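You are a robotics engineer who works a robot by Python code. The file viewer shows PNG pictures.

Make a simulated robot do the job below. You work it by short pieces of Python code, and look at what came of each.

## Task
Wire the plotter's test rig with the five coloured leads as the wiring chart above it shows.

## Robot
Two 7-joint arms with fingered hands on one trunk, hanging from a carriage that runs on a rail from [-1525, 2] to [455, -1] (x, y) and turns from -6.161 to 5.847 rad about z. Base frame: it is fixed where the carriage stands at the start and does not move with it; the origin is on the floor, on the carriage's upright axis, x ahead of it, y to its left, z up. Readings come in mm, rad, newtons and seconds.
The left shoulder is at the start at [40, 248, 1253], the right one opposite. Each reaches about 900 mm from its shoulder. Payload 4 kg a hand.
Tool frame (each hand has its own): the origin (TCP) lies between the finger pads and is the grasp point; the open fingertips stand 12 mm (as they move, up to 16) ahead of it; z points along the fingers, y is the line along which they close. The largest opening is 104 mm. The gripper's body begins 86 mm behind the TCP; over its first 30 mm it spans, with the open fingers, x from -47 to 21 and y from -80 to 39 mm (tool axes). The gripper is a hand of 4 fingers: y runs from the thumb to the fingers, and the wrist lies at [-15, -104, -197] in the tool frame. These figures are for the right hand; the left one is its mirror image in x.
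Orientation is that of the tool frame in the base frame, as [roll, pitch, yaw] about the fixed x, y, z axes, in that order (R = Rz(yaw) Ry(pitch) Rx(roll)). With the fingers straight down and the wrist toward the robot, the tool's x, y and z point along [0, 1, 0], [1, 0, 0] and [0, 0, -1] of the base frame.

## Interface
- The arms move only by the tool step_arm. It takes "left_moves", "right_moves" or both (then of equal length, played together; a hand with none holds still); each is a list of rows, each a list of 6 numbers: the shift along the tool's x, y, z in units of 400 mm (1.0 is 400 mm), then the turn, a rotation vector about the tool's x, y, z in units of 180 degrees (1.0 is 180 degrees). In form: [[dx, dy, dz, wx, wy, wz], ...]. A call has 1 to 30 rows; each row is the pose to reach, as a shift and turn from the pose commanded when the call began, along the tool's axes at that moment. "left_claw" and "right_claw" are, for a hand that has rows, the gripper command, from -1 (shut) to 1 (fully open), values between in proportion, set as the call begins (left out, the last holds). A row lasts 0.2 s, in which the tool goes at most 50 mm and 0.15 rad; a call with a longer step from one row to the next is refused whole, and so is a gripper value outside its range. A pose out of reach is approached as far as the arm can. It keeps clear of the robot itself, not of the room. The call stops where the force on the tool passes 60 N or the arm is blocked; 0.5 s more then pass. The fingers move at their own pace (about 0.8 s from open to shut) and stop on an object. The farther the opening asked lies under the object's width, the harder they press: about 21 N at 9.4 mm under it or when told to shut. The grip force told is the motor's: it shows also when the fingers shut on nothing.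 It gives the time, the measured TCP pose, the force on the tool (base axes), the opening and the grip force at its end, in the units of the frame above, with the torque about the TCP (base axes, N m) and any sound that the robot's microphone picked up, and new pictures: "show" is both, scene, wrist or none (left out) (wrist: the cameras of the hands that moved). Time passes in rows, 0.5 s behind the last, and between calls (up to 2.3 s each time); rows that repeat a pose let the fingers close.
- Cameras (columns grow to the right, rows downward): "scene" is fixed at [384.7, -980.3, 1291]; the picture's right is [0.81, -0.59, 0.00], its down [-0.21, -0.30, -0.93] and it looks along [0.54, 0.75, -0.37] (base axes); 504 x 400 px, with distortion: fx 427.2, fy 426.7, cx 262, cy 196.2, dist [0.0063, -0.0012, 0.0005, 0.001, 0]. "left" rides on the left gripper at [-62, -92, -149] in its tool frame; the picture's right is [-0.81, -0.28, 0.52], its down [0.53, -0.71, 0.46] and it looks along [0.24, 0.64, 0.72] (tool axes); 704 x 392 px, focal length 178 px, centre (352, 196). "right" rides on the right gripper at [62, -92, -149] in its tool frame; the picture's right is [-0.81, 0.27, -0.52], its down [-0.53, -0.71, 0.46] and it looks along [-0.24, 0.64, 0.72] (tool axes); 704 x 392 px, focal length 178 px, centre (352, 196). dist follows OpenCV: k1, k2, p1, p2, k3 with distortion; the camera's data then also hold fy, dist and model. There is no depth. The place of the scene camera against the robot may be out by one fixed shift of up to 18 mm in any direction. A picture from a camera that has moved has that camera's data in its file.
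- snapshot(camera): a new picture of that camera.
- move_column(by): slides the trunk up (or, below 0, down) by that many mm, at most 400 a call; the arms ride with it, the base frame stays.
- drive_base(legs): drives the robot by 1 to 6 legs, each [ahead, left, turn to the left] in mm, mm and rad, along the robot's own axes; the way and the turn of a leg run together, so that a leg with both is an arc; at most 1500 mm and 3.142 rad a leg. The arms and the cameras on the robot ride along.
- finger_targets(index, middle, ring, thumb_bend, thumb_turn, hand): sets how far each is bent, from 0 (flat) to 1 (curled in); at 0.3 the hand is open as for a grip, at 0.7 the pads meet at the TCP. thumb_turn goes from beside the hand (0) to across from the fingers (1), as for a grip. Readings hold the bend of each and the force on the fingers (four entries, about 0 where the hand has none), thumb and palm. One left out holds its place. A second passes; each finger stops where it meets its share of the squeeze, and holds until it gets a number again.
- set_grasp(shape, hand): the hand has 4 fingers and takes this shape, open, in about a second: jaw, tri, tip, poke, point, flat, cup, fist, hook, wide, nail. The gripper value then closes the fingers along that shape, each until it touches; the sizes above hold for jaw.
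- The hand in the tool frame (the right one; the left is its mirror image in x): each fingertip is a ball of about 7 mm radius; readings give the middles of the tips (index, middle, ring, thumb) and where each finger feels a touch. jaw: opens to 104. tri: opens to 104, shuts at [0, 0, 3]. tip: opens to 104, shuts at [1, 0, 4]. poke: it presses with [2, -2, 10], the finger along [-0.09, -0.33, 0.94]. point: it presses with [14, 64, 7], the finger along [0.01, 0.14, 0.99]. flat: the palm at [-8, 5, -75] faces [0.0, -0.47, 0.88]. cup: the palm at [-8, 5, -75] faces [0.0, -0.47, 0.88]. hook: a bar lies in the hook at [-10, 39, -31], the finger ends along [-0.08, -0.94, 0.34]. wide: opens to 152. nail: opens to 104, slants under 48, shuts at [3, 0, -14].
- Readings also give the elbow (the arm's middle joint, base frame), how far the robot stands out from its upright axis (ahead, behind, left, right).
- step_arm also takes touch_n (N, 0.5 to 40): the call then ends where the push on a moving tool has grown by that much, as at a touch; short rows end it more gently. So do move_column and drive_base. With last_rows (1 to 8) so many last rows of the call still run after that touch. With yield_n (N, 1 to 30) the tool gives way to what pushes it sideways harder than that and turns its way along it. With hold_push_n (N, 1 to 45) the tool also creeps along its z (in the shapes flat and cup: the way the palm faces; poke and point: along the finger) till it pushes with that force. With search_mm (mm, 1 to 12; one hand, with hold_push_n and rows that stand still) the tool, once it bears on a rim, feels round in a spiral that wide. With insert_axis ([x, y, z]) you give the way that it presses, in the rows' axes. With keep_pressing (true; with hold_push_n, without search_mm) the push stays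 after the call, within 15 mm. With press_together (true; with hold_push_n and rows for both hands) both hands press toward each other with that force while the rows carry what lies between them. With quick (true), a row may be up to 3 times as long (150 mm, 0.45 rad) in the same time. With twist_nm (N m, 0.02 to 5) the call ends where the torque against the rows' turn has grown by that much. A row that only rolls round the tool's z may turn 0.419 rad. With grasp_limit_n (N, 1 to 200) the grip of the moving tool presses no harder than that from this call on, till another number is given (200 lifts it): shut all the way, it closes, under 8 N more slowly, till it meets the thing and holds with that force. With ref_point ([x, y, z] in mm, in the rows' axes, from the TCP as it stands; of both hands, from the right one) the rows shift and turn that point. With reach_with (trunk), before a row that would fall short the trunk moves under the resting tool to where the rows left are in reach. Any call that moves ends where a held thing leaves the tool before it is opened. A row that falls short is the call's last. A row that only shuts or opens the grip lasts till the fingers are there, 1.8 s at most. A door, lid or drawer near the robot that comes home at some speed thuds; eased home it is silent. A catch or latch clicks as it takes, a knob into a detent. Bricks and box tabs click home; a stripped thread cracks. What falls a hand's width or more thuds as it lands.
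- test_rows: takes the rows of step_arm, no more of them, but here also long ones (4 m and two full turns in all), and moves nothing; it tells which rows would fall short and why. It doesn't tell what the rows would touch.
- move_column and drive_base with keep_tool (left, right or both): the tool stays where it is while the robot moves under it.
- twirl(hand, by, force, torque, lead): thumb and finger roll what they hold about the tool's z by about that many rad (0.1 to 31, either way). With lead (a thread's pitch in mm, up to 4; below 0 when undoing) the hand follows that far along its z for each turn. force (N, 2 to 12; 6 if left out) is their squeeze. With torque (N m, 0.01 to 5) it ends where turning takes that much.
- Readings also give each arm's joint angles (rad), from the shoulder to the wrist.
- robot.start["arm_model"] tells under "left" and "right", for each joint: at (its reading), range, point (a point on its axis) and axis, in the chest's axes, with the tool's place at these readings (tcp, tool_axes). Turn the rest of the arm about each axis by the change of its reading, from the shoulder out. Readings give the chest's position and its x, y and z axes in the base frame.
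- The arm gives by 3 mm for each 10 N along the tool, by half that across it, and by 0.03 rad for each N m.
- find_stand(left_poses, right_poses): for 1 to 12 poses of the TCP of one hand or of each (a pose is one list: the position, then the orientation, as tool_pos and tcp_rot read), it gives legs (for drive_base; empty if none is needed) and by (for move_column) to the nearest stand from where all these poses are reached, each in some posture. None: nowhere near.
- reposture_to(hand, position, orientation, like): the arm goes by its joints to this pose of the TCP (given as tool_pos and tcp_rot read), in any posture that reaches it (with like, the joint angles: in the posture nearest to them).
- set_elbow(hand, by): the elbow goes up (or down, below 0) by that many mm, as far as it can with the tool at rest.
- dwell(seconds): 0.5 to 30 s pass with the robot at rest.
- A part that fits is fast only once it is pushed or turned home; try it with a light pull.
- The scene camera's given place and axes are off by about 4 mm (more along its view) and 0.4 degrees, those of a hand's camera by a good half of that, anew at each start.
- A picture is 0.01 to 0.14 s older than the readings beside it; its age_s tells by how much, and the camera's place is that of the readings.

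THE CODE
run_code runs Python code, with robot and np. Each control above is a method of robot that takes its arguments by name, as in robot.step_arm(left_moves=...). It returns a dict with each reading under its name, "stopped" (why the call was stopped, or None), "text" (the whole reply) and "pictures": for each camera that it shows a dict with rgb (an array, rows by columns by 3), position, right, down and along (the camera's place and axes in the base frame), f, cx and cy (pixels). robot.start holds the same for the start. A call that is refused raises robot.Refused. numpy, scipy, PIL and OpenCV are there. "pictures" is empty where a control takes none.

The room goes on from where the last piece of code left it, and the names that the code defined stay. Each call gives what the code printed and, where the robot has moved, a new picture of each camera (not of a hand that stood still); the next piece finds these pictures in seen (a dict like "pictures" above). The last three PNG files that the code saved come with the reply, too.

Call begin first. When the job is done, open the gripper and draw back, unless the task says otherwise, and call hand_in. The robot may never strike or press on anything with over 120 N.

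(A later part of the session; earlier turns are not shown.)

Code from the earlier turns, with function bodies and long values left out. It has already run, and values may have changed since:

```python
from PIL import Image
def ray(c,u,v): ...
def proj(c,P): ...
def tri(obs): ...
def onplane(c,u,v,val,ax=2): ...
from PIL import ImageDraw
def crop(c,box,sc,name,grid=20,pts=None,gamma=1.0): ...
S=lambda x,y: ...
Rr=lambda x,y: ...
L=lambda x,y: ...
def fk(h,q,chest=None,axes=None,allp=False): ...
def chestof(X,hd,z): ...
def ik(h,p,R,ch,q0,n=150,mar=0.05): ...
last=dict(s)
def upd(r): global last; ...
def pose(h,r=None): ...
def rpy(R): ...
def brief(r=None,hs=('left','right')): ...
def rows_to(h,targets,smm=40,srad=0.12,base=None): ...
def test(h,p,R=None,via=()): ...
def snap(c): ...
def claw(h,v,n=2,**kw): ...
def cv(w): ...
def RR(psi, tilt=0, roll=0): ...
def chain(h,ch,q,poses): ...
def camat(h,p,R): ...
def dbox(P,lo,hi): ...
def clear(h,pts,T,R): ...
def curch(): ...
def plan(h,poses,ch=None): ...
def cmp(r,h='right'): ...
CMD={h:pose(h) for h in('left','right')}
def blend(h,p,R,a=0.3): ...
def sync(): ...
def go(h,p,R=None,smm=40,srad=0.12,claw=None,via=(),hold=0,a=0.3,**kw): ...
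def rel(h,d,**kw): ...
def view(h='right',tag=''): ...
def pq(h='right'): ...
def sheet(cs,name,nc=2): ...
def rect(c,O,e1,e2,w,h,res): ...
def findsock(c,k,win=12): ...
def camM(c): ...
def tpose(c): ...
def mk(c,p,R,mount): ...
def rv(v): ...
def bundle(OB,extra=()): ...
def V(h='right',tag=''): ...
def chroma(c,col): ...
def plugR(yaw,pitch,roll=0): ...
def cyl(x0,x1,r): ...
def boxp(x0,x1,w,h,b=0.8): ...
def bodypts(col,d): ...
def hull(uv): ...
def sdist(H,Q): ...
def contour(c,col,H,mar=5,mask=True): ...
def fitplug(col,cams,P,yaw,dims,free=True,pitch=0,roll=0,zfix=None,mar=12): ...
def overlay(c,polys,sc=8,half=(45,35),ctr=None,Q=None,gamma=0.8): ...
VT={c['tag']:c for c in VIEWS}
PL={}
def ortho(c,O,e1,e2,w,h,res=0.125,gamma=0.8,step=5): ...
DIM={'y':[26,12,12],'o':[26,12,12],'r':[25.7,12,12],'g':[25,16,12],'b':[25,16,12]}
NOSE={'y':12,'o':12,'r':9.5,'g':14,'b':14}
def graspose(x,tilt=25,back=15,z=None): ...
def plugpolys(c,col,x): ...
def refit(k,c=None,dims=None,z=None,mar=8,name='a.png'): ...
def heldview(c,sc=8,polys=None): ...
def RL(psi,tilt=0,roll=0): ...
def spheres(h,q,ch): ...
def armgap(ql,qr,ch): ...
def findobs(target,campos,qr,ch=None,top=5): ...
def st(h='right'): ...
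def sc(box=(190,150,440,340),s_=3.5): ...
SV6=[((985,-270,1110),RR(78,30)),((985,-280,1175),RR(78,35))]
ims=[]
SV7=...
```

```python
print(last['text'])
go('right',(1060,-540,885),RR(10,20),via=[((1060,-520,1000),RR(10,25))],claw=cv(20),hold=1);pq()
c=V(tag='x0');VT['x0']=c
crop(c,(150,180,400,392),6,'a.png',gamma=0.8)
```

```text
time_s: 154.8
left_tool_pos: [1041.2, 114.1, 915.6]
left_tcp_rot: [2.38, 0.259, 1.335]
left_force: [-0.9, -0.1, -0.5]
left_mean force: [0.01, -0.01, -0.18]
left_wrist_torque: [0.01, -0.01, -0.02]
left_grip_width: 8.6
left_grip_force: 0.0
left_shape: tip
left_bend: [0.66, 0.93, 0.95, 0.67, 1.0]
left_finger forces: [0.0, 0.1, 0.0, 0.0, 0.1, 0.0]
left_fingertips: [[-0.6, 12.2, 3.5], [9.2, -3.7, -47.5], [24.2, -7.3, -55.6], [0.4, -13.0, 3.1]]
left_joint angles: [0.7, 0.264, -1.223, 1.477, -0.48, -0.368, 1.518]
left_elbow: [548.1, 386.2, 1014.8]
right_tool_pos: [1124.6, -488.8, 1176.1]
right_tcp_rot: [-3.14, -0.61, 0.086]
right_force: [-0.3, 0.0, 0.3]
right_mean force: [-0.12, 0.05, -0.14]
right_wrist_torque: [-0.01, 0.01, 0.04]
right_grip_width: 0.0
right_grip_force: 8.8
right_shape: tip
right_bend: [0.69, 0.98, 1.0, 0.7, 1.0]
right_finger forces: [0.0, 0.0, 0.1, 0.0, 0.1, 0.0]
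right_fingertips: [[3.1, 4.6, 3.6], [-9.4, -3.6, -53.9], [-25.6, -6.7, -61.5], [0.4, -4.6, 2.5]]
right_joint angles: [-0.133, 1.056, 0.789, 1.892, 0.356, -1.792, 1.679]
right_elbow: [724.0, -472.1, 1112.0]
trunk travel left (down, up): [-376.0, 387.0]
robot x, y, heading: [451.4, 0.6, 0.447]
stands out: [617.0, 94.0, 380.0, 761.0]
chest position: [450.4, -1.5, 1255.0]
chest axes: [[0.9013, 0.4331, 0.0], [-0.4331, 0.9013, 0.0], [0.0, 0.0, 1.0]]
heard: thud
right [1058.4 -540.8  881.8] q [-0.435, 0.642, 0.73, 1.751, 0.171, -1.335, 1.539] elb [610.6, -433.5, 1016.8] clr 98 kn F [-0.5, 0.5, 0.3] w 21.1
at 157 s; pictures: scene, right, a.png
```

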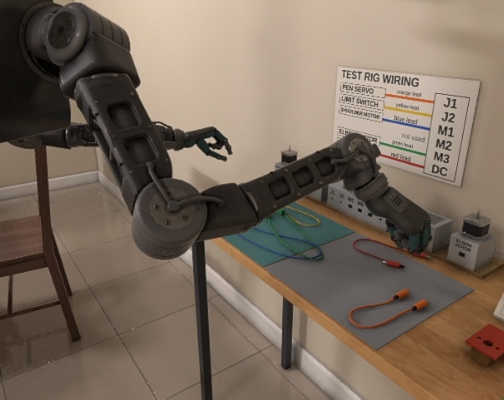

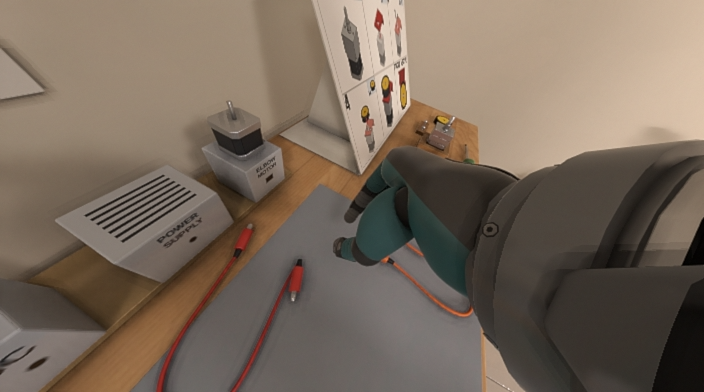

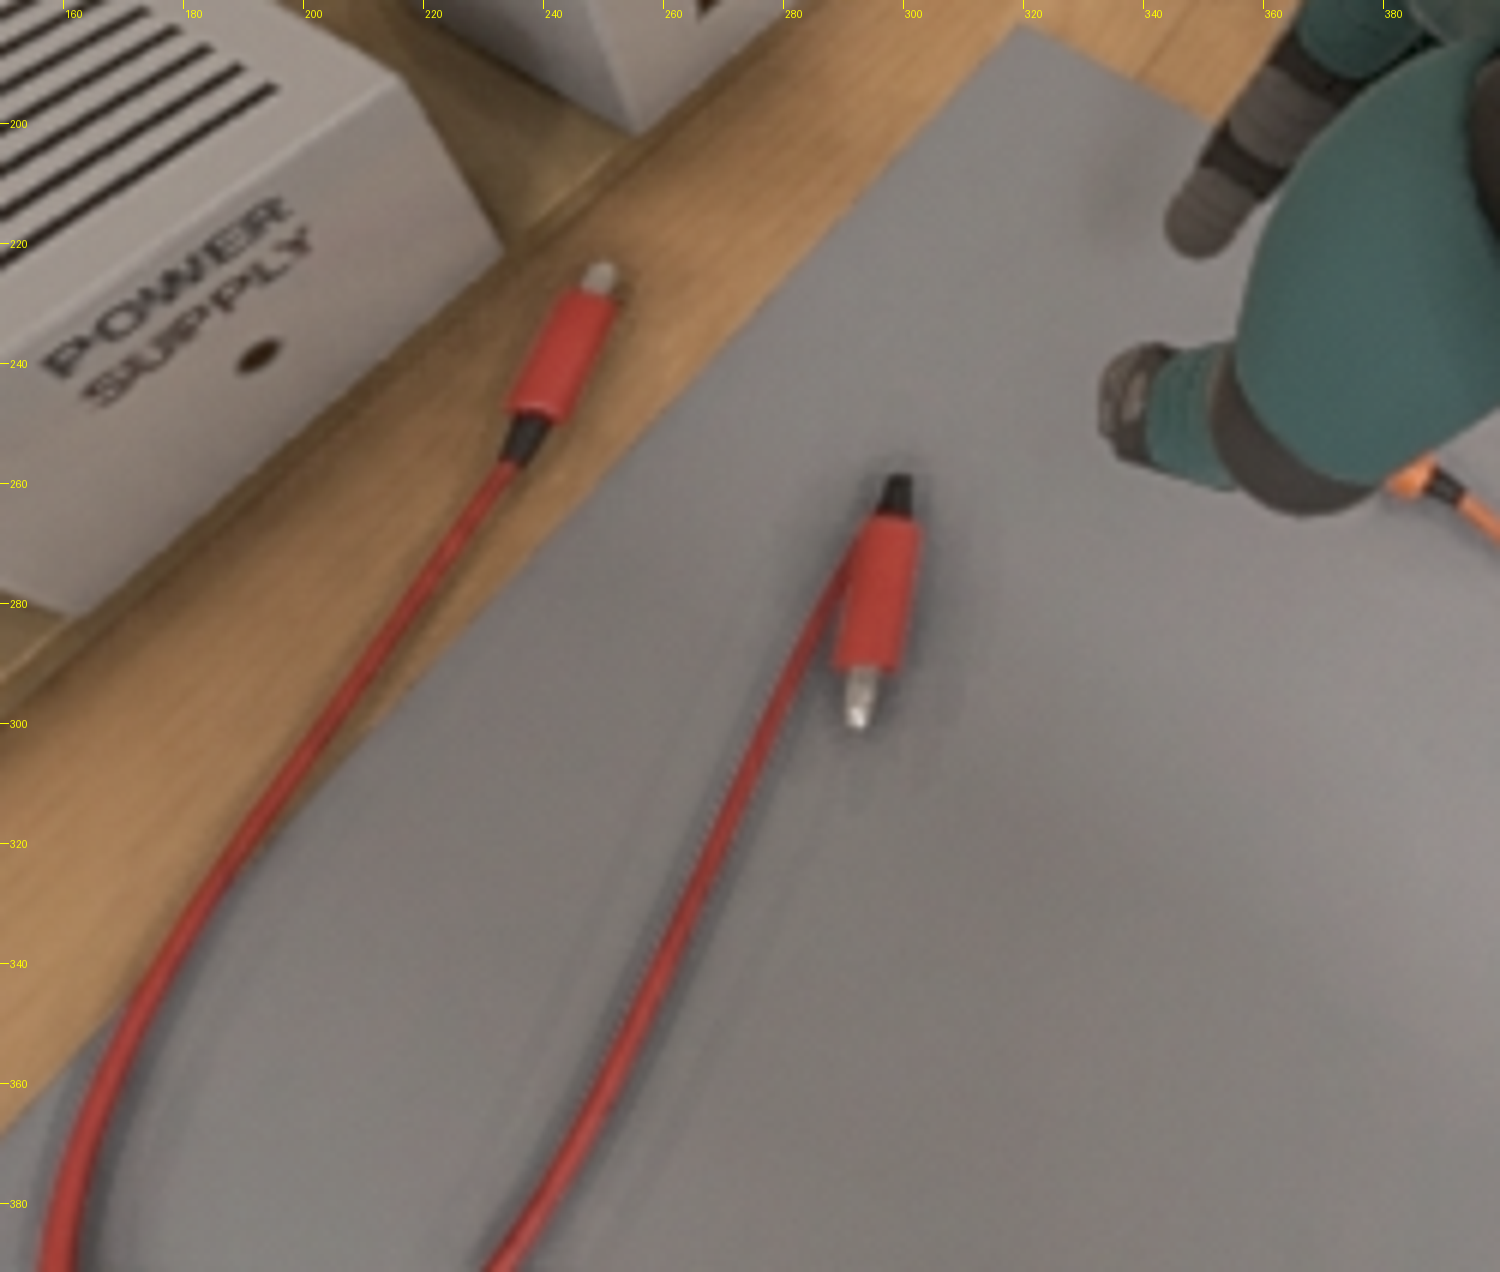

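```python
upd(robot.set_grasp(shape='nail',hand='right'))
go('right',(965,-590,865),RR(0,15),claw=cv(24),hold=2);pq()
refit('o1',z=808.7,name=None)
NAILC=np.array([2.6,0,-14.2])
def nailpose(x,tilt=8,back=17):
    R=RR(x[3],tilt);P=x[:3]-plugR(x[3],0)[:,0]*back;P[2]=811.5
    return P-R@NAILC,R
p,R=nailpose(PL['o1']);print(p)
go('right',p+[0,0,12],R,via=[(p+[0,0,40],R)],smm=20,hold=1);pq()
c0=V();heldview(c0,polys=plugpolys(c0,'o',PL['o1'])).save('a.png')
```

```text
right [ 964.9 -589.7  864.3] q [-0.595, 0.525, 0.876, 1.836, 0.154, -1.424, 1.56] elb [553.1, -431.6, 1019.6] clr 84 kn F [-0.8, -0.3, 0.2] w 26.8
o1 [1023.6 -571.   808.7   -1.9   -0.5   -0.    26.    12.    12. ] 0.44 moved [ 0.9  0.  -0.7 -0.8]
[1006.046 -570.461  797.076]
right [1005.1 -570.7  810.3] q [-0.403, 0.639, 0.649, 1.585, 0.094, -1.477, 1.625] elb [617.1, -428.6, 1017.6] clr 32 kn F [0.2, 0.2, -0.3] w 24.8
at 161 s; pictures: scene, right, a.png
```

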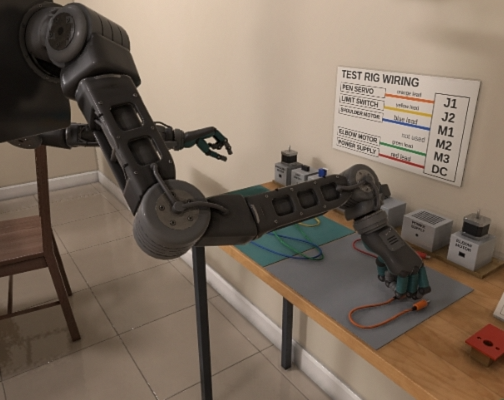

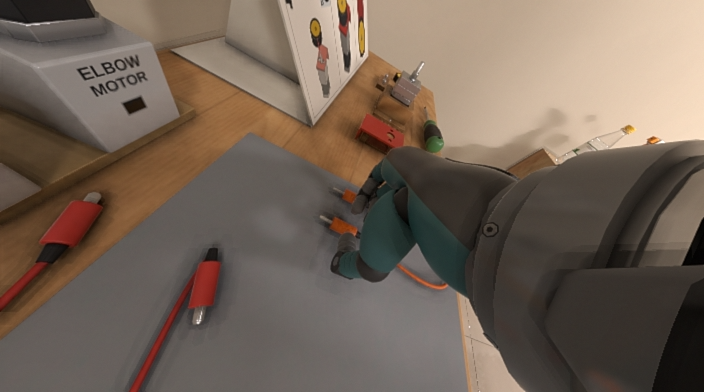

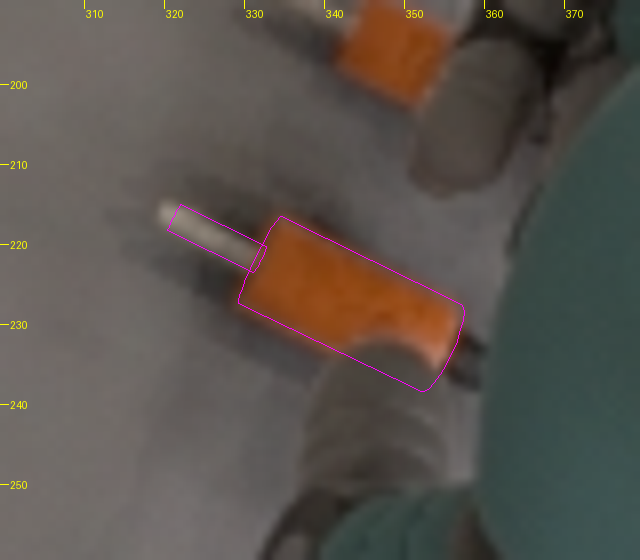

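```python
def heard():
    for l in last['text'].split('\n'):
        if l.startswith('heard'): print('  !!',l)
def shape(sh,w,h='right'):
    if last[h+'_shape']!=sh: upd(robot.set_grasp(shape=sh,hand=h))
    claw(h,cv(w),4)
def tip_pick(k,tilt=5,back=15,lim=5,w=24,flip=False,lift=8,hov=40):
    x=PL[k].copy()
    if flip: x[:3]=x[:3]-plugR(x[3],0)[:,0]*2*back;x[3]+=180
    p,R=graspose(x,tilt,back)
    go('right',p+[0,0,6],R,via=[(p+[0,0,hov],R)],claw=cv(w),smm=20,hold=1);pq()
    go('right',p+[0,0,-5],R,smm=1.5,touch_n=2);c0=V()
    upd(robot.step_arm(right_moves=[[0]*6]*5,right_claw=-1,grasp_limit_n=lim,hold_push_n=3));st();sync()
    if lift: rel('right',(0,0,lift),smm=4);st()
    return c0
rel('right',(0,0,45));shape('tip',24)
c0=tip_pick('o1',lim=4)
p,R=CMD['right']
go('right',p+[0,42,0],RR(5,5),smm=12);go('right',p+[0,42,-6],smm=4);st()
claw('right',cv(26),3);rel('right',(-45,-10,50),smm=20,hold=1)
PL['o1'][1]+=44;PL['o1'][3]+=7
refit('o1',z=808.7)
```

```text
right [1009.6 -571.   823.2] q [-0.374, 0.684, 0.635, 1.564, 0.119, -1.543, 1.592] elb [632.4, -433.5, 1021.9] clr 45 kn F [0.2, 0.6, -0.3] w 24.7
STOP stopped in row 8 (right hand): the force on the tool changed by as much as was asked; the commanded pose now lies on the row's line, as far along as the tool got
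  pos [1010.4, -572.3, 814.4] F [-0.4, -1.5, 2.1] T [-0.08, -0.01, 0.0] w 6.8 gf 4.2 ff [6.5, 0.0, 0.1, 0.0, 3.8, 0.0] tips [1.3, 12.7, 3.9] [0.9, -10.8, 2.8] touch [[2.3, 8.5, 7.9], None, None, [0.8, -5.5, 4.8]]
  pos [1009.0, -570.5, 821.9] F [0.6, 0.3, 0.2] T [-0.01, -0.02, 0.0] w 6.8 gf 4.4 ff [4.2, 0.0, 0.0, 0.0, 4.1, 0.0] tips [1.2, 10.9, 4.0] [0.9, -10.8, 2.8] touch [[0.3, 7.4, 4.9], None, None, [-0.4, -5.6, 5.0]]
  pos [1009.7, -529.6, 816.4] F [0.8, 0.4, -0.1] T [-0.02, -0.02, -0.02] w 7.1 gf 4.1 ff [4.1, 0.0, 0.1, 0.0, 3.9, 0.0] tips [1.2, 10.9, 4.0] [0.9, -10.8, 2.8] touch [[0.2, 6.0, 5.5], None, None, [0.0, -6.3, 5.4]]
o1 [1024.4 -524.3  808.7   15.7    0.3    0.    26.    12.    12. ] 0.48 moved [ 0.8  2.8  0.  10.6]
at 176 s; pictures: scene, right, a.png
```

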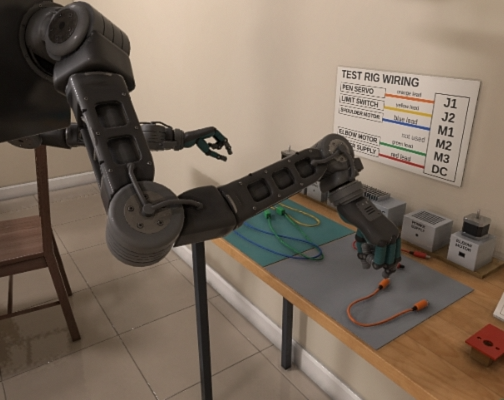

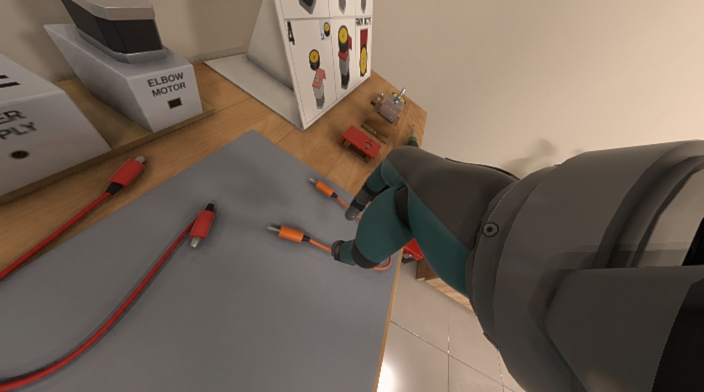

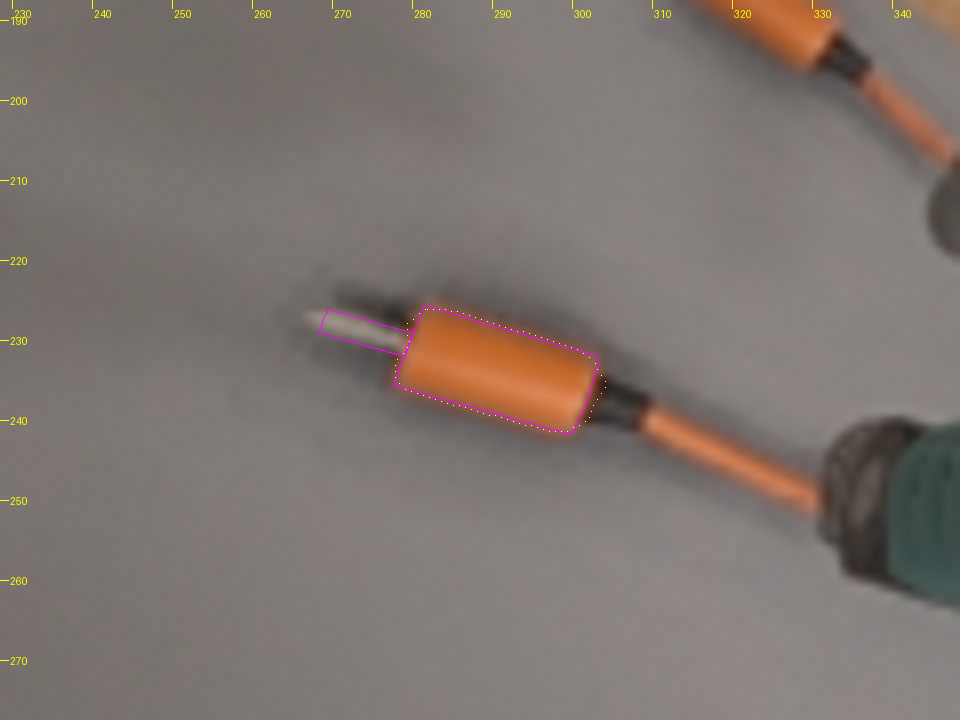

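```python
NOSE['o']=NOSE['y']=14;DIM['o']=DIM['y']=[26.3,12.6,12.6];DIM['r']=[26,12.6,12.6]
def nail_pick(k,tilt=8,back=17,lim=5,w=23,lift=8,hov=40):
    p,R=nailpose(PL[k],tilt,back)
    if last['right_shape']!='nail': upd(robot.set_grasp(shape='nail',hand='right'));claw('right',cv(w),4)
    go('right',p+[0,0,6],R,via=[(p+[0,0,hov],R)],claw=cv(w),smm=20,hold=1);pq()
    go('right',p+[0,0,-6],R,smm=1.5,touch_n=2);st();c0=V()
    upd(robot.step_arm(right_moves=[[0]*6]*5,right_claw=-1,grasp_limit_n=lim,hold_push_n=3));st();sync()
    if lift: rel('right',(0,0,lift),smm=4);st()
    return c0
c0=nail_pick('o1',lift=10)
ims=[heldview(c0,sc=7,polys=plugpolys(c0,'o',PL['o1'])),heldview(V(),sc=7)]
for g in (10,15):
    r=upd(robot.step_arm(right_moves=[[0]*6]*4,right_claw=-1,grasp_limit_n=g));st();ims.append(heldview(V(),sc=7))
for i in range(2):
    upd(robot.dwell(seconds=15));st();ims.append(heldview(V(),sc=7))
sheet(ims,'a.png',3)
```

```text
right [1005.4 -530.2  801.2] q [-0.506, 0.597, 0.634, 1.71, 0.141, -1.321, 1.454] elb [588.1, -430.2, 1019.2] clr 23 kn F [-0.3, -0.5, 0.8] w 24.2
STOP stopped in row 8 (right hand): the force on the tool changed by as much as was asked; the commanded pose now lies on the row's line, as far along as the tool got
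  pos [1008.9, -528.1, 795.1] F [-0.7, -0.2, 1.1] T [0.01, 0.0, 0.01] w 22.9 gf 0.1 ff [0.1, 0.0, 0.0, 0.0, 1.5, 0.1] tips [2.9, 19.4, -13.9] [3.0, -20.0, -15.6] touch [None, None, None, [-2.4, -19.1, -7.0]]
  pos [1007.5, -528.7, 795.1] F [0.0, 0.1, 3.4] T [-0.01, 0.03, -0.02] w 7.5 gf 5.0 ff [6.1, 0.0, 0.1, 0.0, 6.6, 0.0] tips [3.6, 9.0, -14.1] [2.8, -13.1, -16.0] touch [[3.1, 5.4, -12.0], None, None, [1.9, -8.0, -12.8]]
  pos [1007.0, -528.1, 803.1] F [-0.3, 0.3, -0.5] T [0.0, 0.03, 0.01] w 6.9 gf 4.8 ff [4.5, 0.1, 0.0, 0.1, 4.7, 0.1] tips [3.6, 9.0, -14.1] [3.1, -12.9, -14.6] touch [[2.6, 4.7, -12.5], None, None, [3.5, -6.5, -13.5]]
  pos [1007.1, -528.2, 803.1] F [-0.4, -0.4, 0.3] T [0.01, -0.07, 0.02] w 5.9 gf 10.3 ff [8.3, 0.1, 0.0, 0.0, 8.5, 0.0] tips [5.1, 8.9, -14.4] [3.1, -12.9, -14.6] touch [[5.1, 4.2, -13.3], None, None, [4.5, -8.1, -13.3]]
  pos [1007.0, -528.2, 803.1] F [-0.1, -1.1, 0.3] T [0.02, 0.02, -0.02] w 5.5 gf 14.9 ff [13.7, 0.1, 0.0, 0.2, 13.8, 0.0] tips [3.9, 8.3, -14.8] [3.1, -12.9, -14.6] touch [[2.8, 4.0, -13.1], None, None, [2.6, -7.8, -14.4]]
  pos [1007.0, -528.2, 803.1] F [0.1, 0.2, -0.4] T [-0.02, -0.01, 0.03] w 5.0 gf 14.8 ff [13.9, 0.1, 0.0, 0.0, 14.0, 0.0] tips [3.9, 8.3, -14.8] [4.1, -13.0, -14.3] touch [[3.3, 4.3, -12.7], None, None, [3.7, -8.0, -14.2]]
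  pos [1007.0, -528.2, 803.1] F [-0.3, 0.5, -0.3] T [0.02, 0.01, -0.01] w 5.0 gf 14.7 ff [14.7, 0.1, 0.0, 0.0, 14.5, 0.0] tips [3.9, 8.3, -14.8] [2.0, -12.8, -14.9] touch [[3.0, 3.5, -12.4], None, None, [2.2, -8.3, -14.1]]
at 219 s; pictures: scene, right, a.png
```

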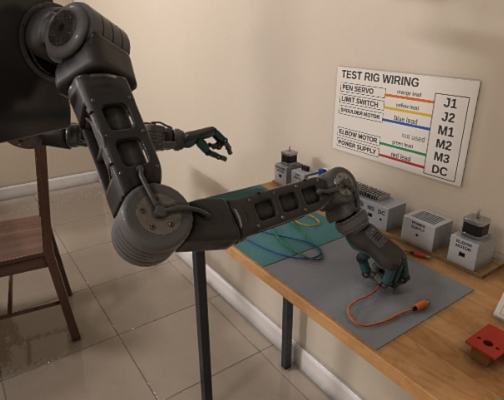

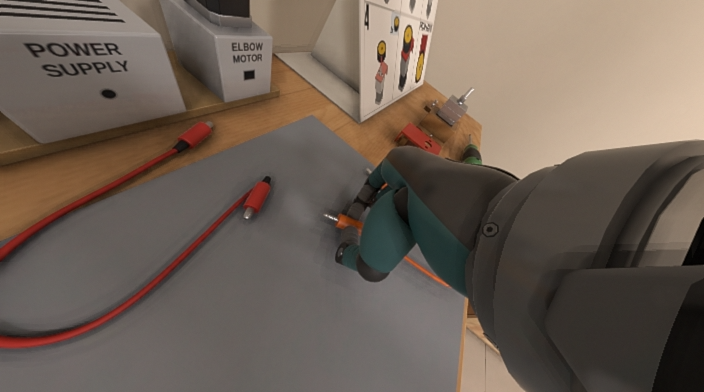

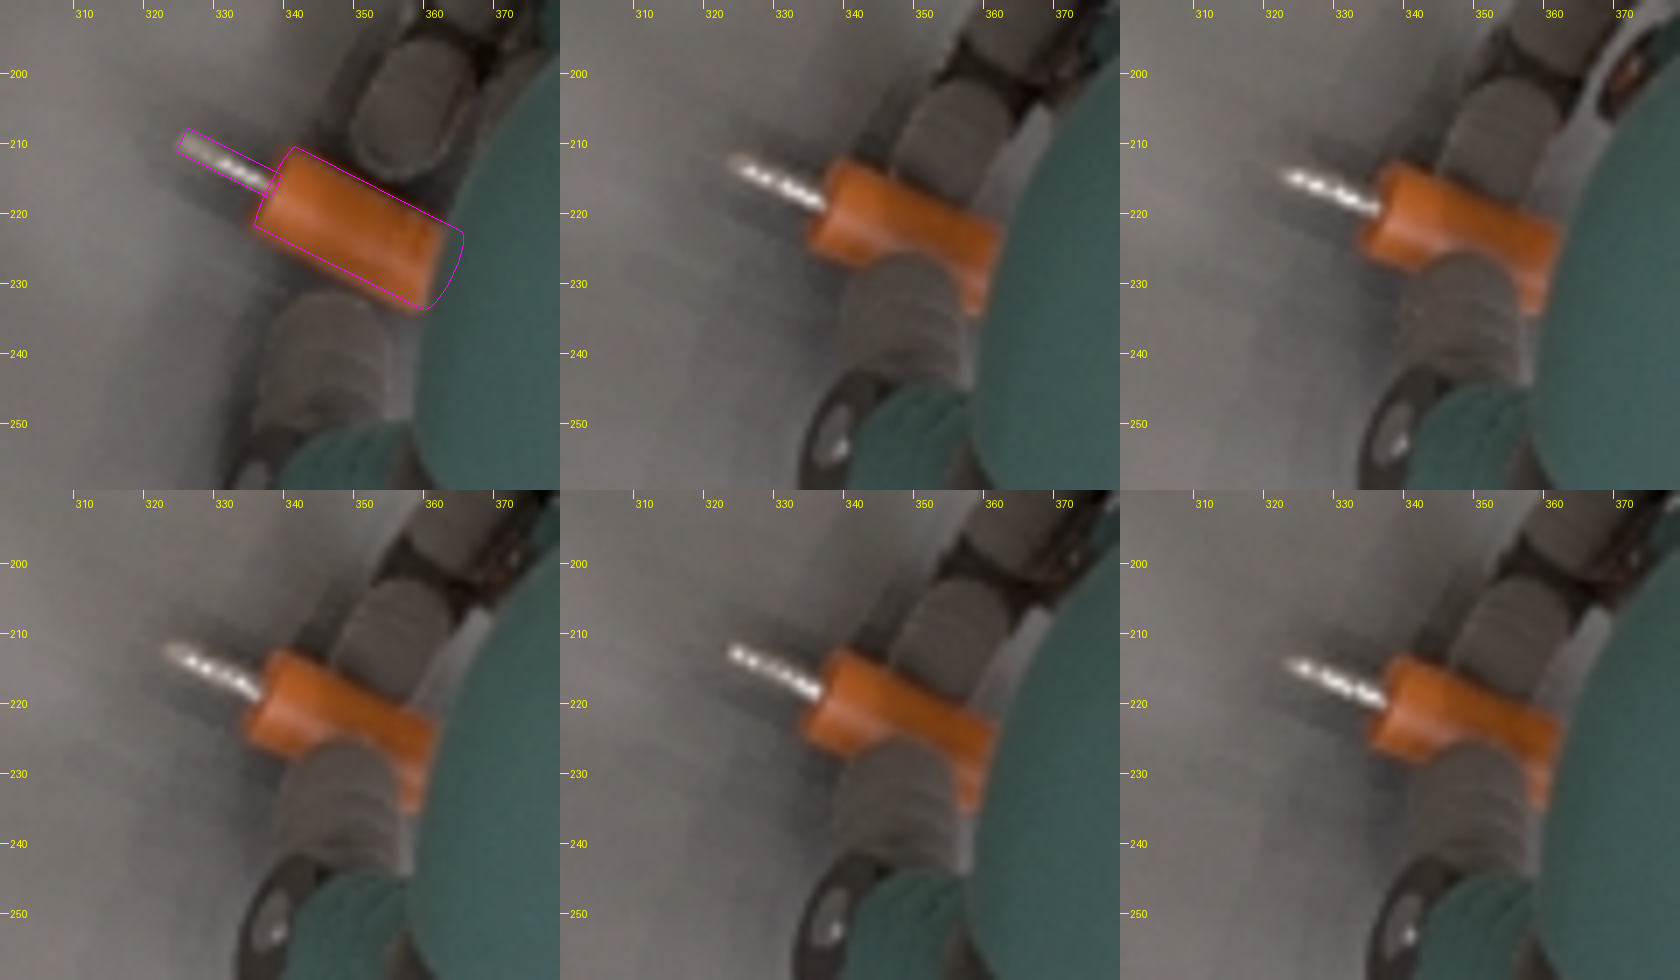

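```python
rel('right',(-5,-10,0),smm=8);rel('right',(0,0,-7),smm=3);st()
claw('right',cv(26),3);rel('right',(0,0,55),smm=15)
shape('tip',24)
go('right',(1085,-560,875),RR(90,5),hold=1);pq()
c=V(tag='x1');VT['x1']=c
PA=onplane(VT['x0'],294,290,808.7);PB=onplane(VT['x0'],299,264,808.7);print(PA,PB)
PL['rA']=np.r_[PA,np.degrees(np.arctan2(*(PA-PB)[[1,0]])),0,0,DIM['r']]
refit('rA',c,z=808.7)
print('cable',onplane(VT['x0'],280,293,804.5),onplane(VT['x0'],260,340,804.5),'rB',onplane(VT['x0'],247.5,228,808),onplane(VT['x0'],239,249,808))
```

```text
pos [1001.8, -537.6, 797.1] F [0.4, 0.3, 0.1] T [0.02, -0.01, 0.03] w 4.9 gf 15.1 ff [14.2, 0.0, 0.0, 0.0, 14.2, 0.0] tips [3.9, 8.3, -14.8] [2.0, -12.8, -14.9] touch [[3.7, 3.9, -12.8], None, None, [3.1, -8.5, -13.5]]
right [1083.9 -559.1  873.1] q [-0.672, 0.995, 0.777, 1.299, 1.384, -0.857, -0.265] elb [645.5, -497.8, 1117.3] clr 77 kn F [0.8, -0.3, 0.4] w 22.1
[1082.393 -480.139  808.7  ] [1094.967 -506.265  808.7  ]
rA [1081.3 -478.3  808.7  114.6    0.1    0.    26.    12.6   12.6] 0.73 moved [-1.1  1.8  0.  -1.1]
cable [1094.528 -470.963  804.5  ] [1084.082 -430.054  804.5  ] rB [1179.743 -511.199  808.   ] [1166.937 -485.535  808.   ]
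at 230 s; pictures: scene, right, a.png
```

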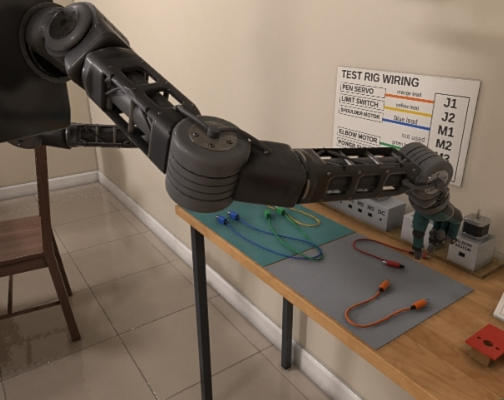

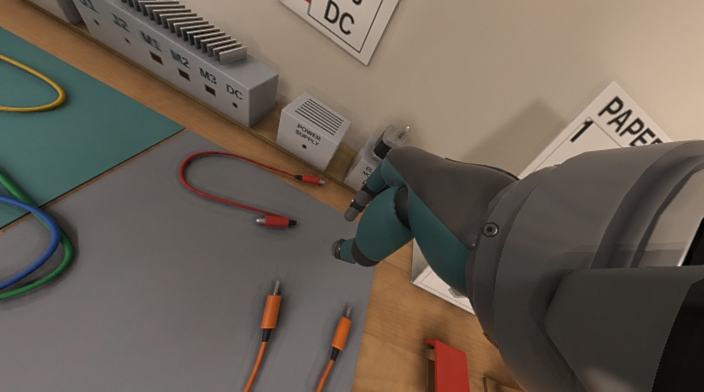

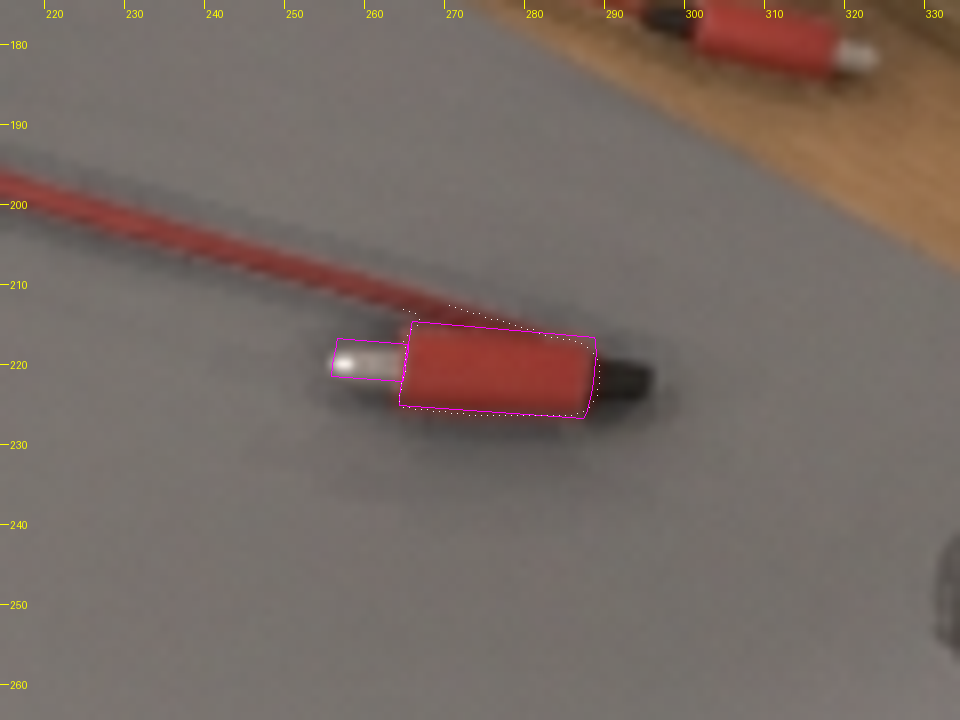

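```python
p,R=graspose(PL['rA'],5,18)
SV8=[(p+[0,0,40],R),(p,R),(p+[-25,15,55],R),((1020,-455,870),RR(160,5)),((985,-450,850),RR(190,5))]
plan('right',SV8)
```

```text
[1089.183 -494.792  855.3  ] [-0.34  0.89  0.69  1.24  1.38 -1.13 -0.74] 0.0 elb [ 671. -463. 1067.] wr [1008. -568. 1051.] 58 kn
   [1089.183 -494.792  815.3  ] [-0.26  0.84  0.64  1.15  1.34 -1.1  -0.83] 0.0 elb [ 678. -448. 1051.] wr [1008. -567. 1011.] 38 kn
   [1064.183 -479.792  870.3  ] [-0.4   0.79  0.8   1.42  1.29 -1.2  -0.67] 0.001 elb [ 643. -457. 1050.] wr [ 983. -553. 1066.] 87 kn
   [1020 -455  870] [-0.37  0.94  0.67  1.26  1.6  -1.55 -1.39] 0.0 elb [ 674. -471. 1081.] wr [1014. -564. 1065.] 93 kn
   [ 985 -450  850] [-0.41  1.1   0.43  1.19  1.77 -1.66 -1.84] 0.0 elb [ 695. -486. 1118.] wr [1035. -547. 1045.] 73 kn
at 230 s; pictures: none, as the robot has not moved
```

```python
c0=tip_pick('rA',back=18,lim=4,w=25)
ims=[heldview(c0,polys=plugpolys(c0,'r',PL['rA']),sc=7),heldview(V(),sc=7)]
go('right',*SV8[3],via=SV8[2:3],smm=20,srad=0.14);st();heard()
ims.append(sc((300,190,460,330),3.5))
p,R=SV8[4]
go('right',(985,-450,817),R,via=[(p,R)],smm=15,srad=0.14);st();heard()
claw('right',cv(26),3);rel('right',(0,-30,55),smm=20,hold=1)
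sheet(ims,'a.png',3)
```

```text
right [1090.7 -494.3  819.9] q [-0.422, 0.991, 0.517, 1.164, 1.593, -0.942, -0.796] elb [675.1, -476.1, 1095.1] clr 43 kn F [0.0, -0.3, -0.4] w 22.1
STOP stopped in row 8 (right hand): the force on the tool changed by as much as was asked; the commanded pose now lies on the row's line, as far along as the tool got
  pos [1090.9, -495.1, 814.5] F [0.0, -0.6, 2.5] T [0.0, -0.04, -0.02] w 1.4 gf 3.7 ff [6.4, 0.0, 0.0, 0.0, 5.9, 0.0] tips [1.0, 9.6, 5.1] [0.0, -11.4, 3.6] touch [[2.1, 7.7, 8.2], None, None, [0.4, -5.2, 4.6]]
  pos [1088.1, -494.9, 820.6] F [-0.2, 0.1, -0.6] T [-0.03, -0.01, -0.01] w 1.0 gf 3.7 ff [5.6, 0.0, 0.1, 0.0, 5.7, 0.0] tips [1.0, 9.6, 5.1] [0.0, -11.4, 3.6] touch [[1.1, 6.3, 6.2], None, None, [-0.2, -5.1, 5.0]]
  pos [1018.5, -455.9, 868.3] F [-0.4, -0.5, -0.2] T [-0.02, -0.01, 0.01] w 1.0 gf 4.2 ff [5.6, 0.0, 0.0, 0.1, 5.6, 0.1] tips [1.0, 9.6, 5.1] [0.0, -11.4, 3.6] touch [[1.4, 6.3, 6.2], None, None, [0.1, -4.7, 5.3]]
  pos [983.4, -448.9, 816.9] F [0.5, -0.7, 0.3] T [0.02, 0.0, -0.01] w 1.0 gf 4.1 ff [5.6, 0.0, 0.0, 0.0, 5.6, 0.0] tips [1.0, 9.6, 5.1] [0.0, -11.4, 3.6] touch [[0.5, 5.7, 5.7], None, None, [0.2, -6.0, 5.0]]
at 244 s; pictures: scene, right, a.png
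```

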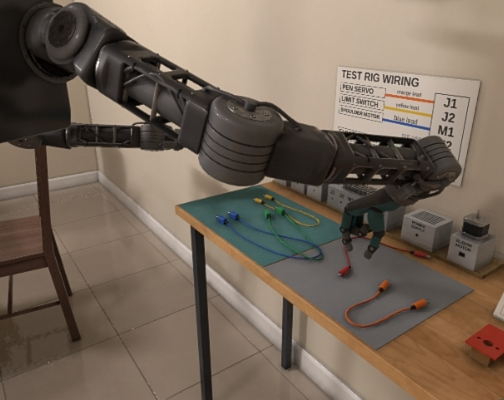

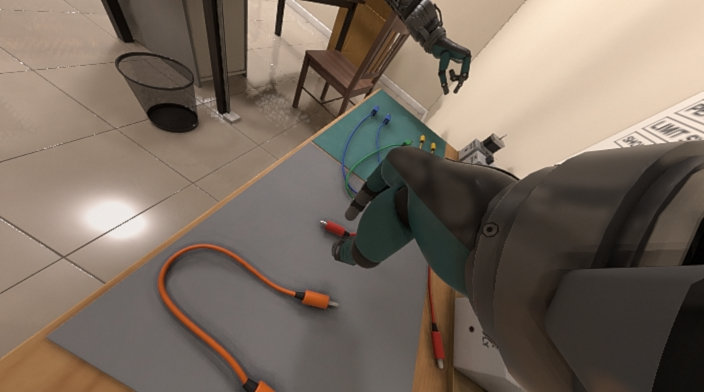

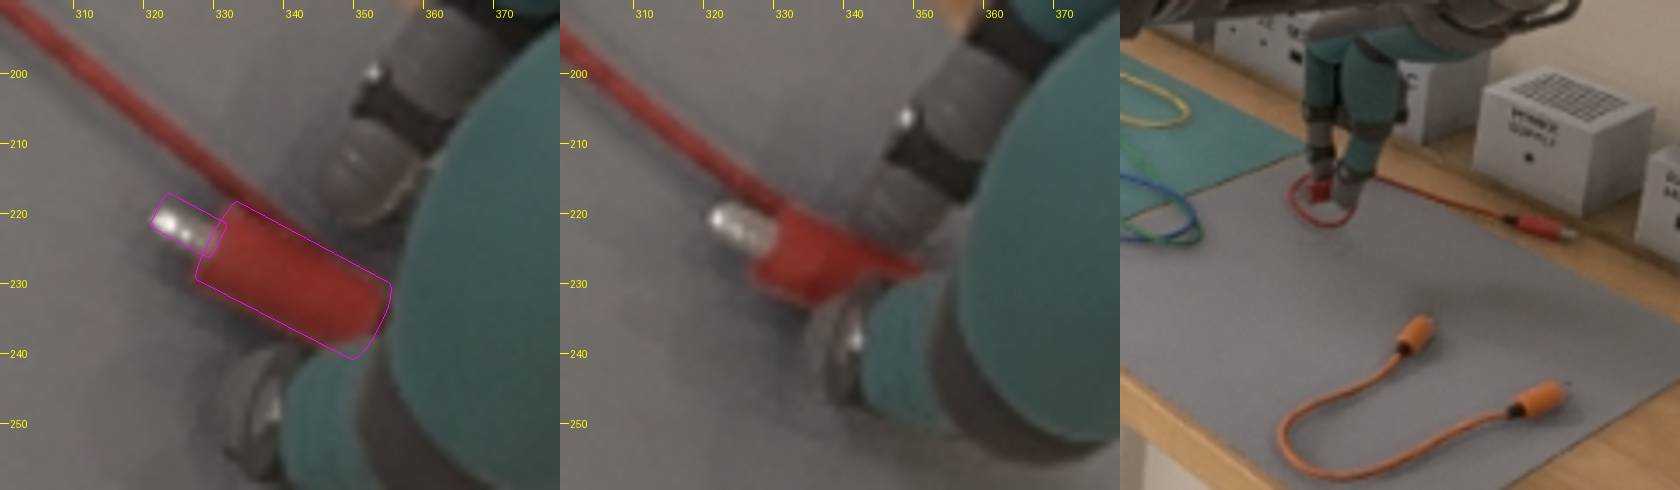

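```python
go('right',(1020,-540,890),RR(110,5),hold=1);pq()
c=V(tag='x2');VT['x2']=c
def topview(c,ctr,w=400,h=400,z=806,res=0.4,step=50):
    im,P,uv=rect(c,(ctr[0],ctr[1],z),(0,-1,0),(-1,0,0),w,h,res);im=Image.fromarray((255*(im/255.)**0.8).astype(np.uint8));d=ImageDraw.Draw(im)
    for x in range(int((ctr[0]-h/2)//step+1)*step,int(ctr[0]+h/2),step):
        for y in range(int((ctr[1]-w/2)//step+1)*step,int(ctr[1]+w/2),step):
            X=(ctr[1]-y+w/2)/res;Y=(ctr[0]-x+h/2)/res
            d.ellipse([X-1.5,Y-1.5,X+1.5,Y+1.5],fill=(255,0,255))
            if X<step/res: d.text((2,Y-5),str(x),fill=(255,255,0))
            if Y<step/res: d.text((X-10,2),str(y),fill=(255,255,0))
    return im
topview(c,(1020,-330),620,400).save('a.png')
```

```text
right [1019.2 -540.6  890.3] q [-0.771, 0.855, 0.97, 1.438, 1.541, -1.082, -0.681] elb [597.3, -494.6, 1106.6] clr 113 kn F [0.2, -0.5, 0.6] w 25.9
at 247 s; pictures: scene, right, a.png
```

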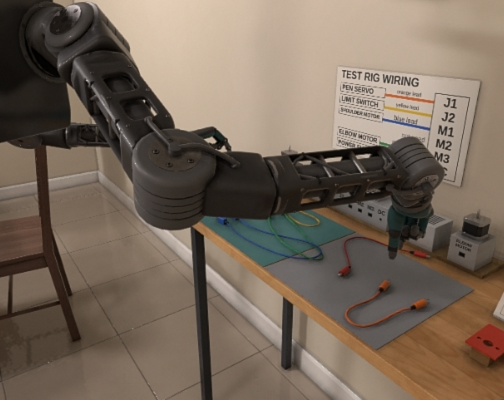

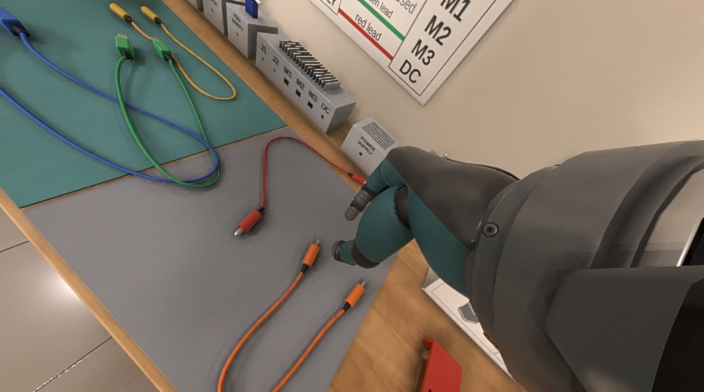

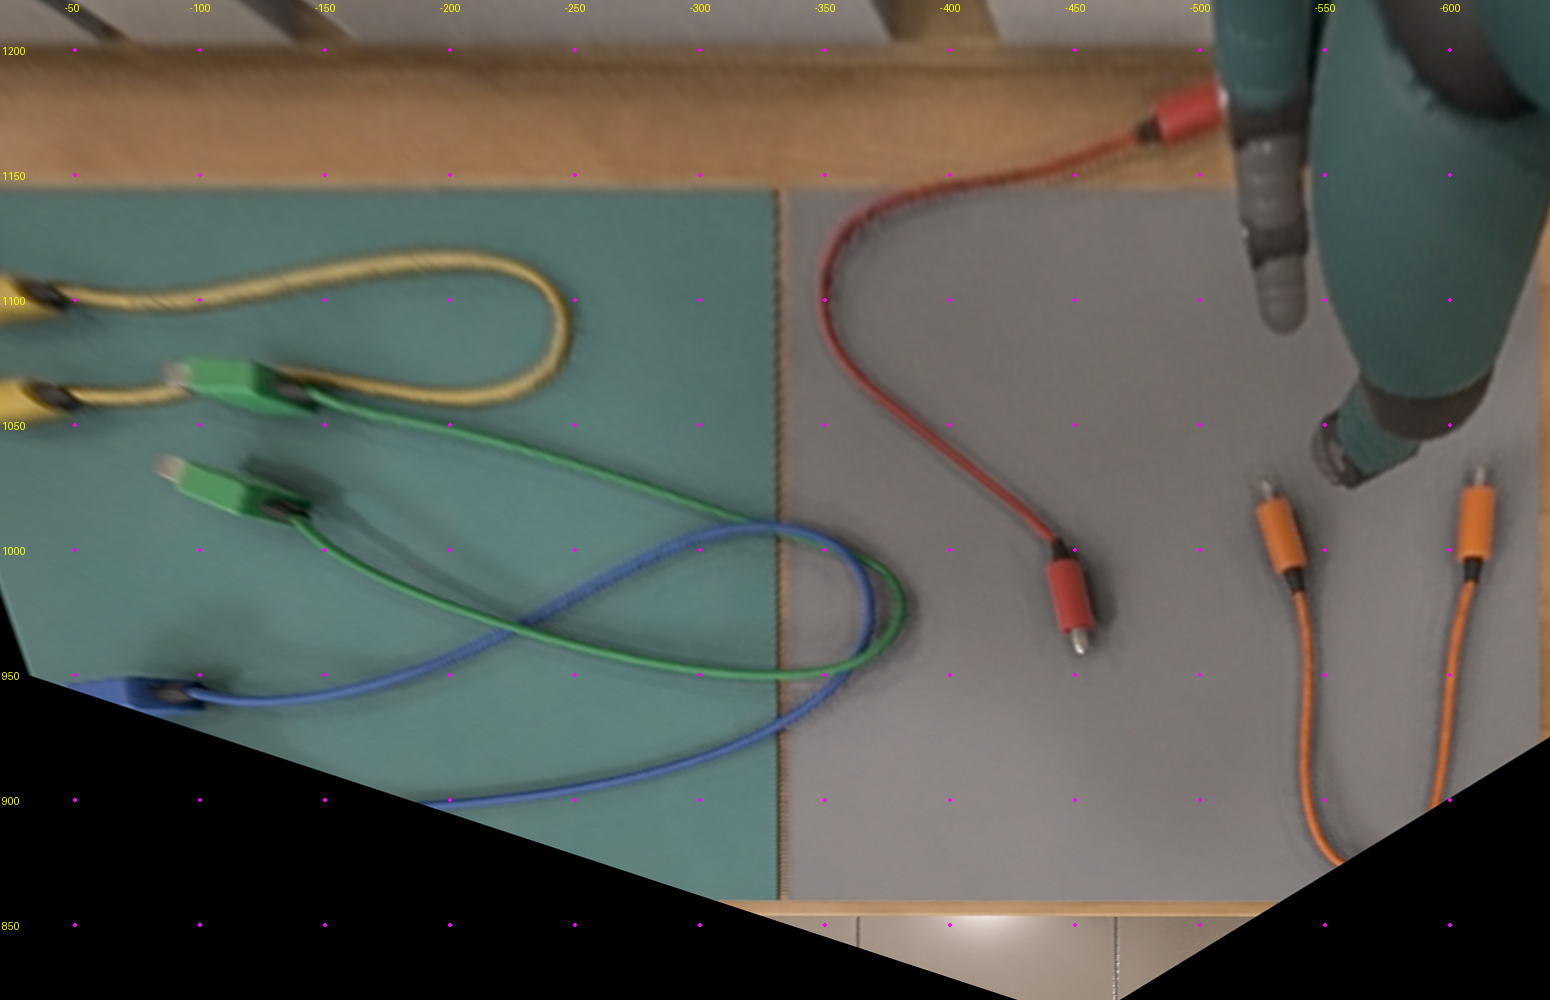

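```python
PL['rA']=np.r_[968,-450,808.7,192,0,0,DIM['r']]
refit('rA',c,z=808.7,name=None)
def PP(P,R): return np.array(P,float)-R@NAILC,R
p,R=nailpose(PL['rA'])
SV9=[PP((940,-452,900),RR(190,8)),PP((885,-455,1000),RR(180,15)),PP((950,-430,1020),RR(100,25)),PP((990,-400,990),RR(20,25)),PP((1060,-375,900),RR(0,12)),PP((1120,-362,850),RR(0,8))]
plan('right',[(p+[0,0,60],R),(p,R)]+SV9)
go('right',p+[0,0,70],R);pq()
c0=nail_pick('rA',lift=10)
r=upd(robot.step_arm(right_moves=[[0]*6]*2,right_claw=-1,grasp_limit_n=11));st()
sheet([heldview(c0,polys=plugpolys(c0,'r',PL['rA'])),heldview(V())],'a.png')
```

```text
rA [ 968.7 -451.9  808.7  192.5    0.     0.    26.    12.6   12.6] 0.47 moved [ 0.7 -1.9 -0.   0.5]
   [ 985.848 -448.048  857.076] [-0.33  1.13  0.35  1.15  1.77 -1.72 -1.84] 0.0 elb [ 709. -482. 1123.] wr [1050. -541. 1050.] 79 kn
   [ 985.848 -448.048  797.076] [-0.17  1.12  0.09  1.    1.79 -1.62 -1.95] 0.001 elb [ 726. -469. 1111.] wr [1050. -541.  990.] 19 kn
   [ 940.589 -451.896  885.576] [-0.69  1.05  0.71  1.39  1.79 -1.72 -1.73] 0.0 elb [ 654. -502. 1129.] wr [1000. -547. 1079.] 107 kn
   [ 883.836 -455.     985.611] [-0.84  0.92  1.1   1.64  1.84 -1.95 -1.36] 0.0 elb [ 603. -507. 1128.] wr [ 949. -559. 1172.] 204 kn
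   [ 949.367 -426.411 1006.032] [-0.65  0.58  1.23  1.94  1.48 -1.48 -0.12] 0.0 elb [ 549. -453. 1045.] wr [ 863. -540. 1179.] 219 kn
   [ 993.425 -398.753  976.032] [-0.34  0.28  0.78  2.35  0.04 -1.62  1.27] 0.0 elb [ 569. -343.  960.] wr [ 867. -334. 1149.] 189 kn
   [1060.409 -375.     885.57 ] [ 0.08  0.21  0.52  1.87 -0.5  -1.77  1.4 ] 0.0 elb [ 677. -259.  944.] wr [1005. -270. 1075.] 106 kn
   [1119.402 -362.     835.576] [ 0.34  0.11  0.6   1.51 -0.71 -1.58  1.35] 0.001 elb [ 736. -199.  961.] wr [1077. -257. 1029.] 57 kn
right [ 985.  -447.5  866.3] q [-0.429, 1.203, 0.354, 1.182, 1.876, -1.669, -1.834] elb [709.6, -493.9, 1141.3] clr 89 kn F [0.0, -0.8, -0.1] w 25.9
right [ 985.3 -447.1  801. ] q [-0.201, 1.124, 0.113, 1.023, 1.798, -1.623, -1.937] elb [724.4, -471.4, 1112.2] clr 24 kn F [-0.3, 0.5, -0.2] w 22.2
STOP stopped in row 8 (right hand): the force on the tool changed by as much as was asked; the commanded pose now lies on the row's line, as far along as the tool got
  pos [985.4, -448.5, 795.6] F [-0.8, -0.6, 0.4] T [-0.01, 0.01, -0.01] w 22.5 gf 0.0 ff [0.4, 0.0, 0.1, 0.0, 0.1, 0.1] tips [1.6, 19.3, -11.8] [1.7, -20.1, -15.1] touch [[0.6, 19.1, -7.1], None, None, None]
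  pos [986.1, -447.9, 794.4] F [-0.9, 0.7, 4.1] T [0.01, 0.03, -0.02] w 7.9 gf 5.0 ff [6.7, 0.1, 0.0, 0.0, 4.8, 0.0] tips [2.8, 10.2, -14.4] [3.1, -13.1, -16.1] touch [[3.3, 6.9, -11.1], None, None, [3.7, -7.0, -14.0]]
  pos [985.5, -448.6, 804.0] F [0.7, 0.1, -0.3] T [-0.01, 0.0, 0.0] w 7.3 gf 5.6 ff [4.0, 0.0, 0.1, 0.1, 4.1, 0.0] tips [3.0, 9.7, -13.3] [3.7, -12.7, -15.3] touch [[3.1, 4.7, -12.7], None, None, [3.2, -7.7, -13.8]]
  pos [985.3, -448.4, 804.1] F [-1.2, -0.4, -0.4] T [0.0, 0.0, 0.01] w 5.9 gf 11.2 ff [9.6, 0.0, 0.0, 0.0, 9.6, 0.1] tips [5.5, 8.0, -14.1] [2.1, -13.2, -15.1] touch [[3.5, 4.1, -12.3], None, None, [3.0, -8.1, -14.2]]
at 260 s; pictures: scene, right, a.png
```

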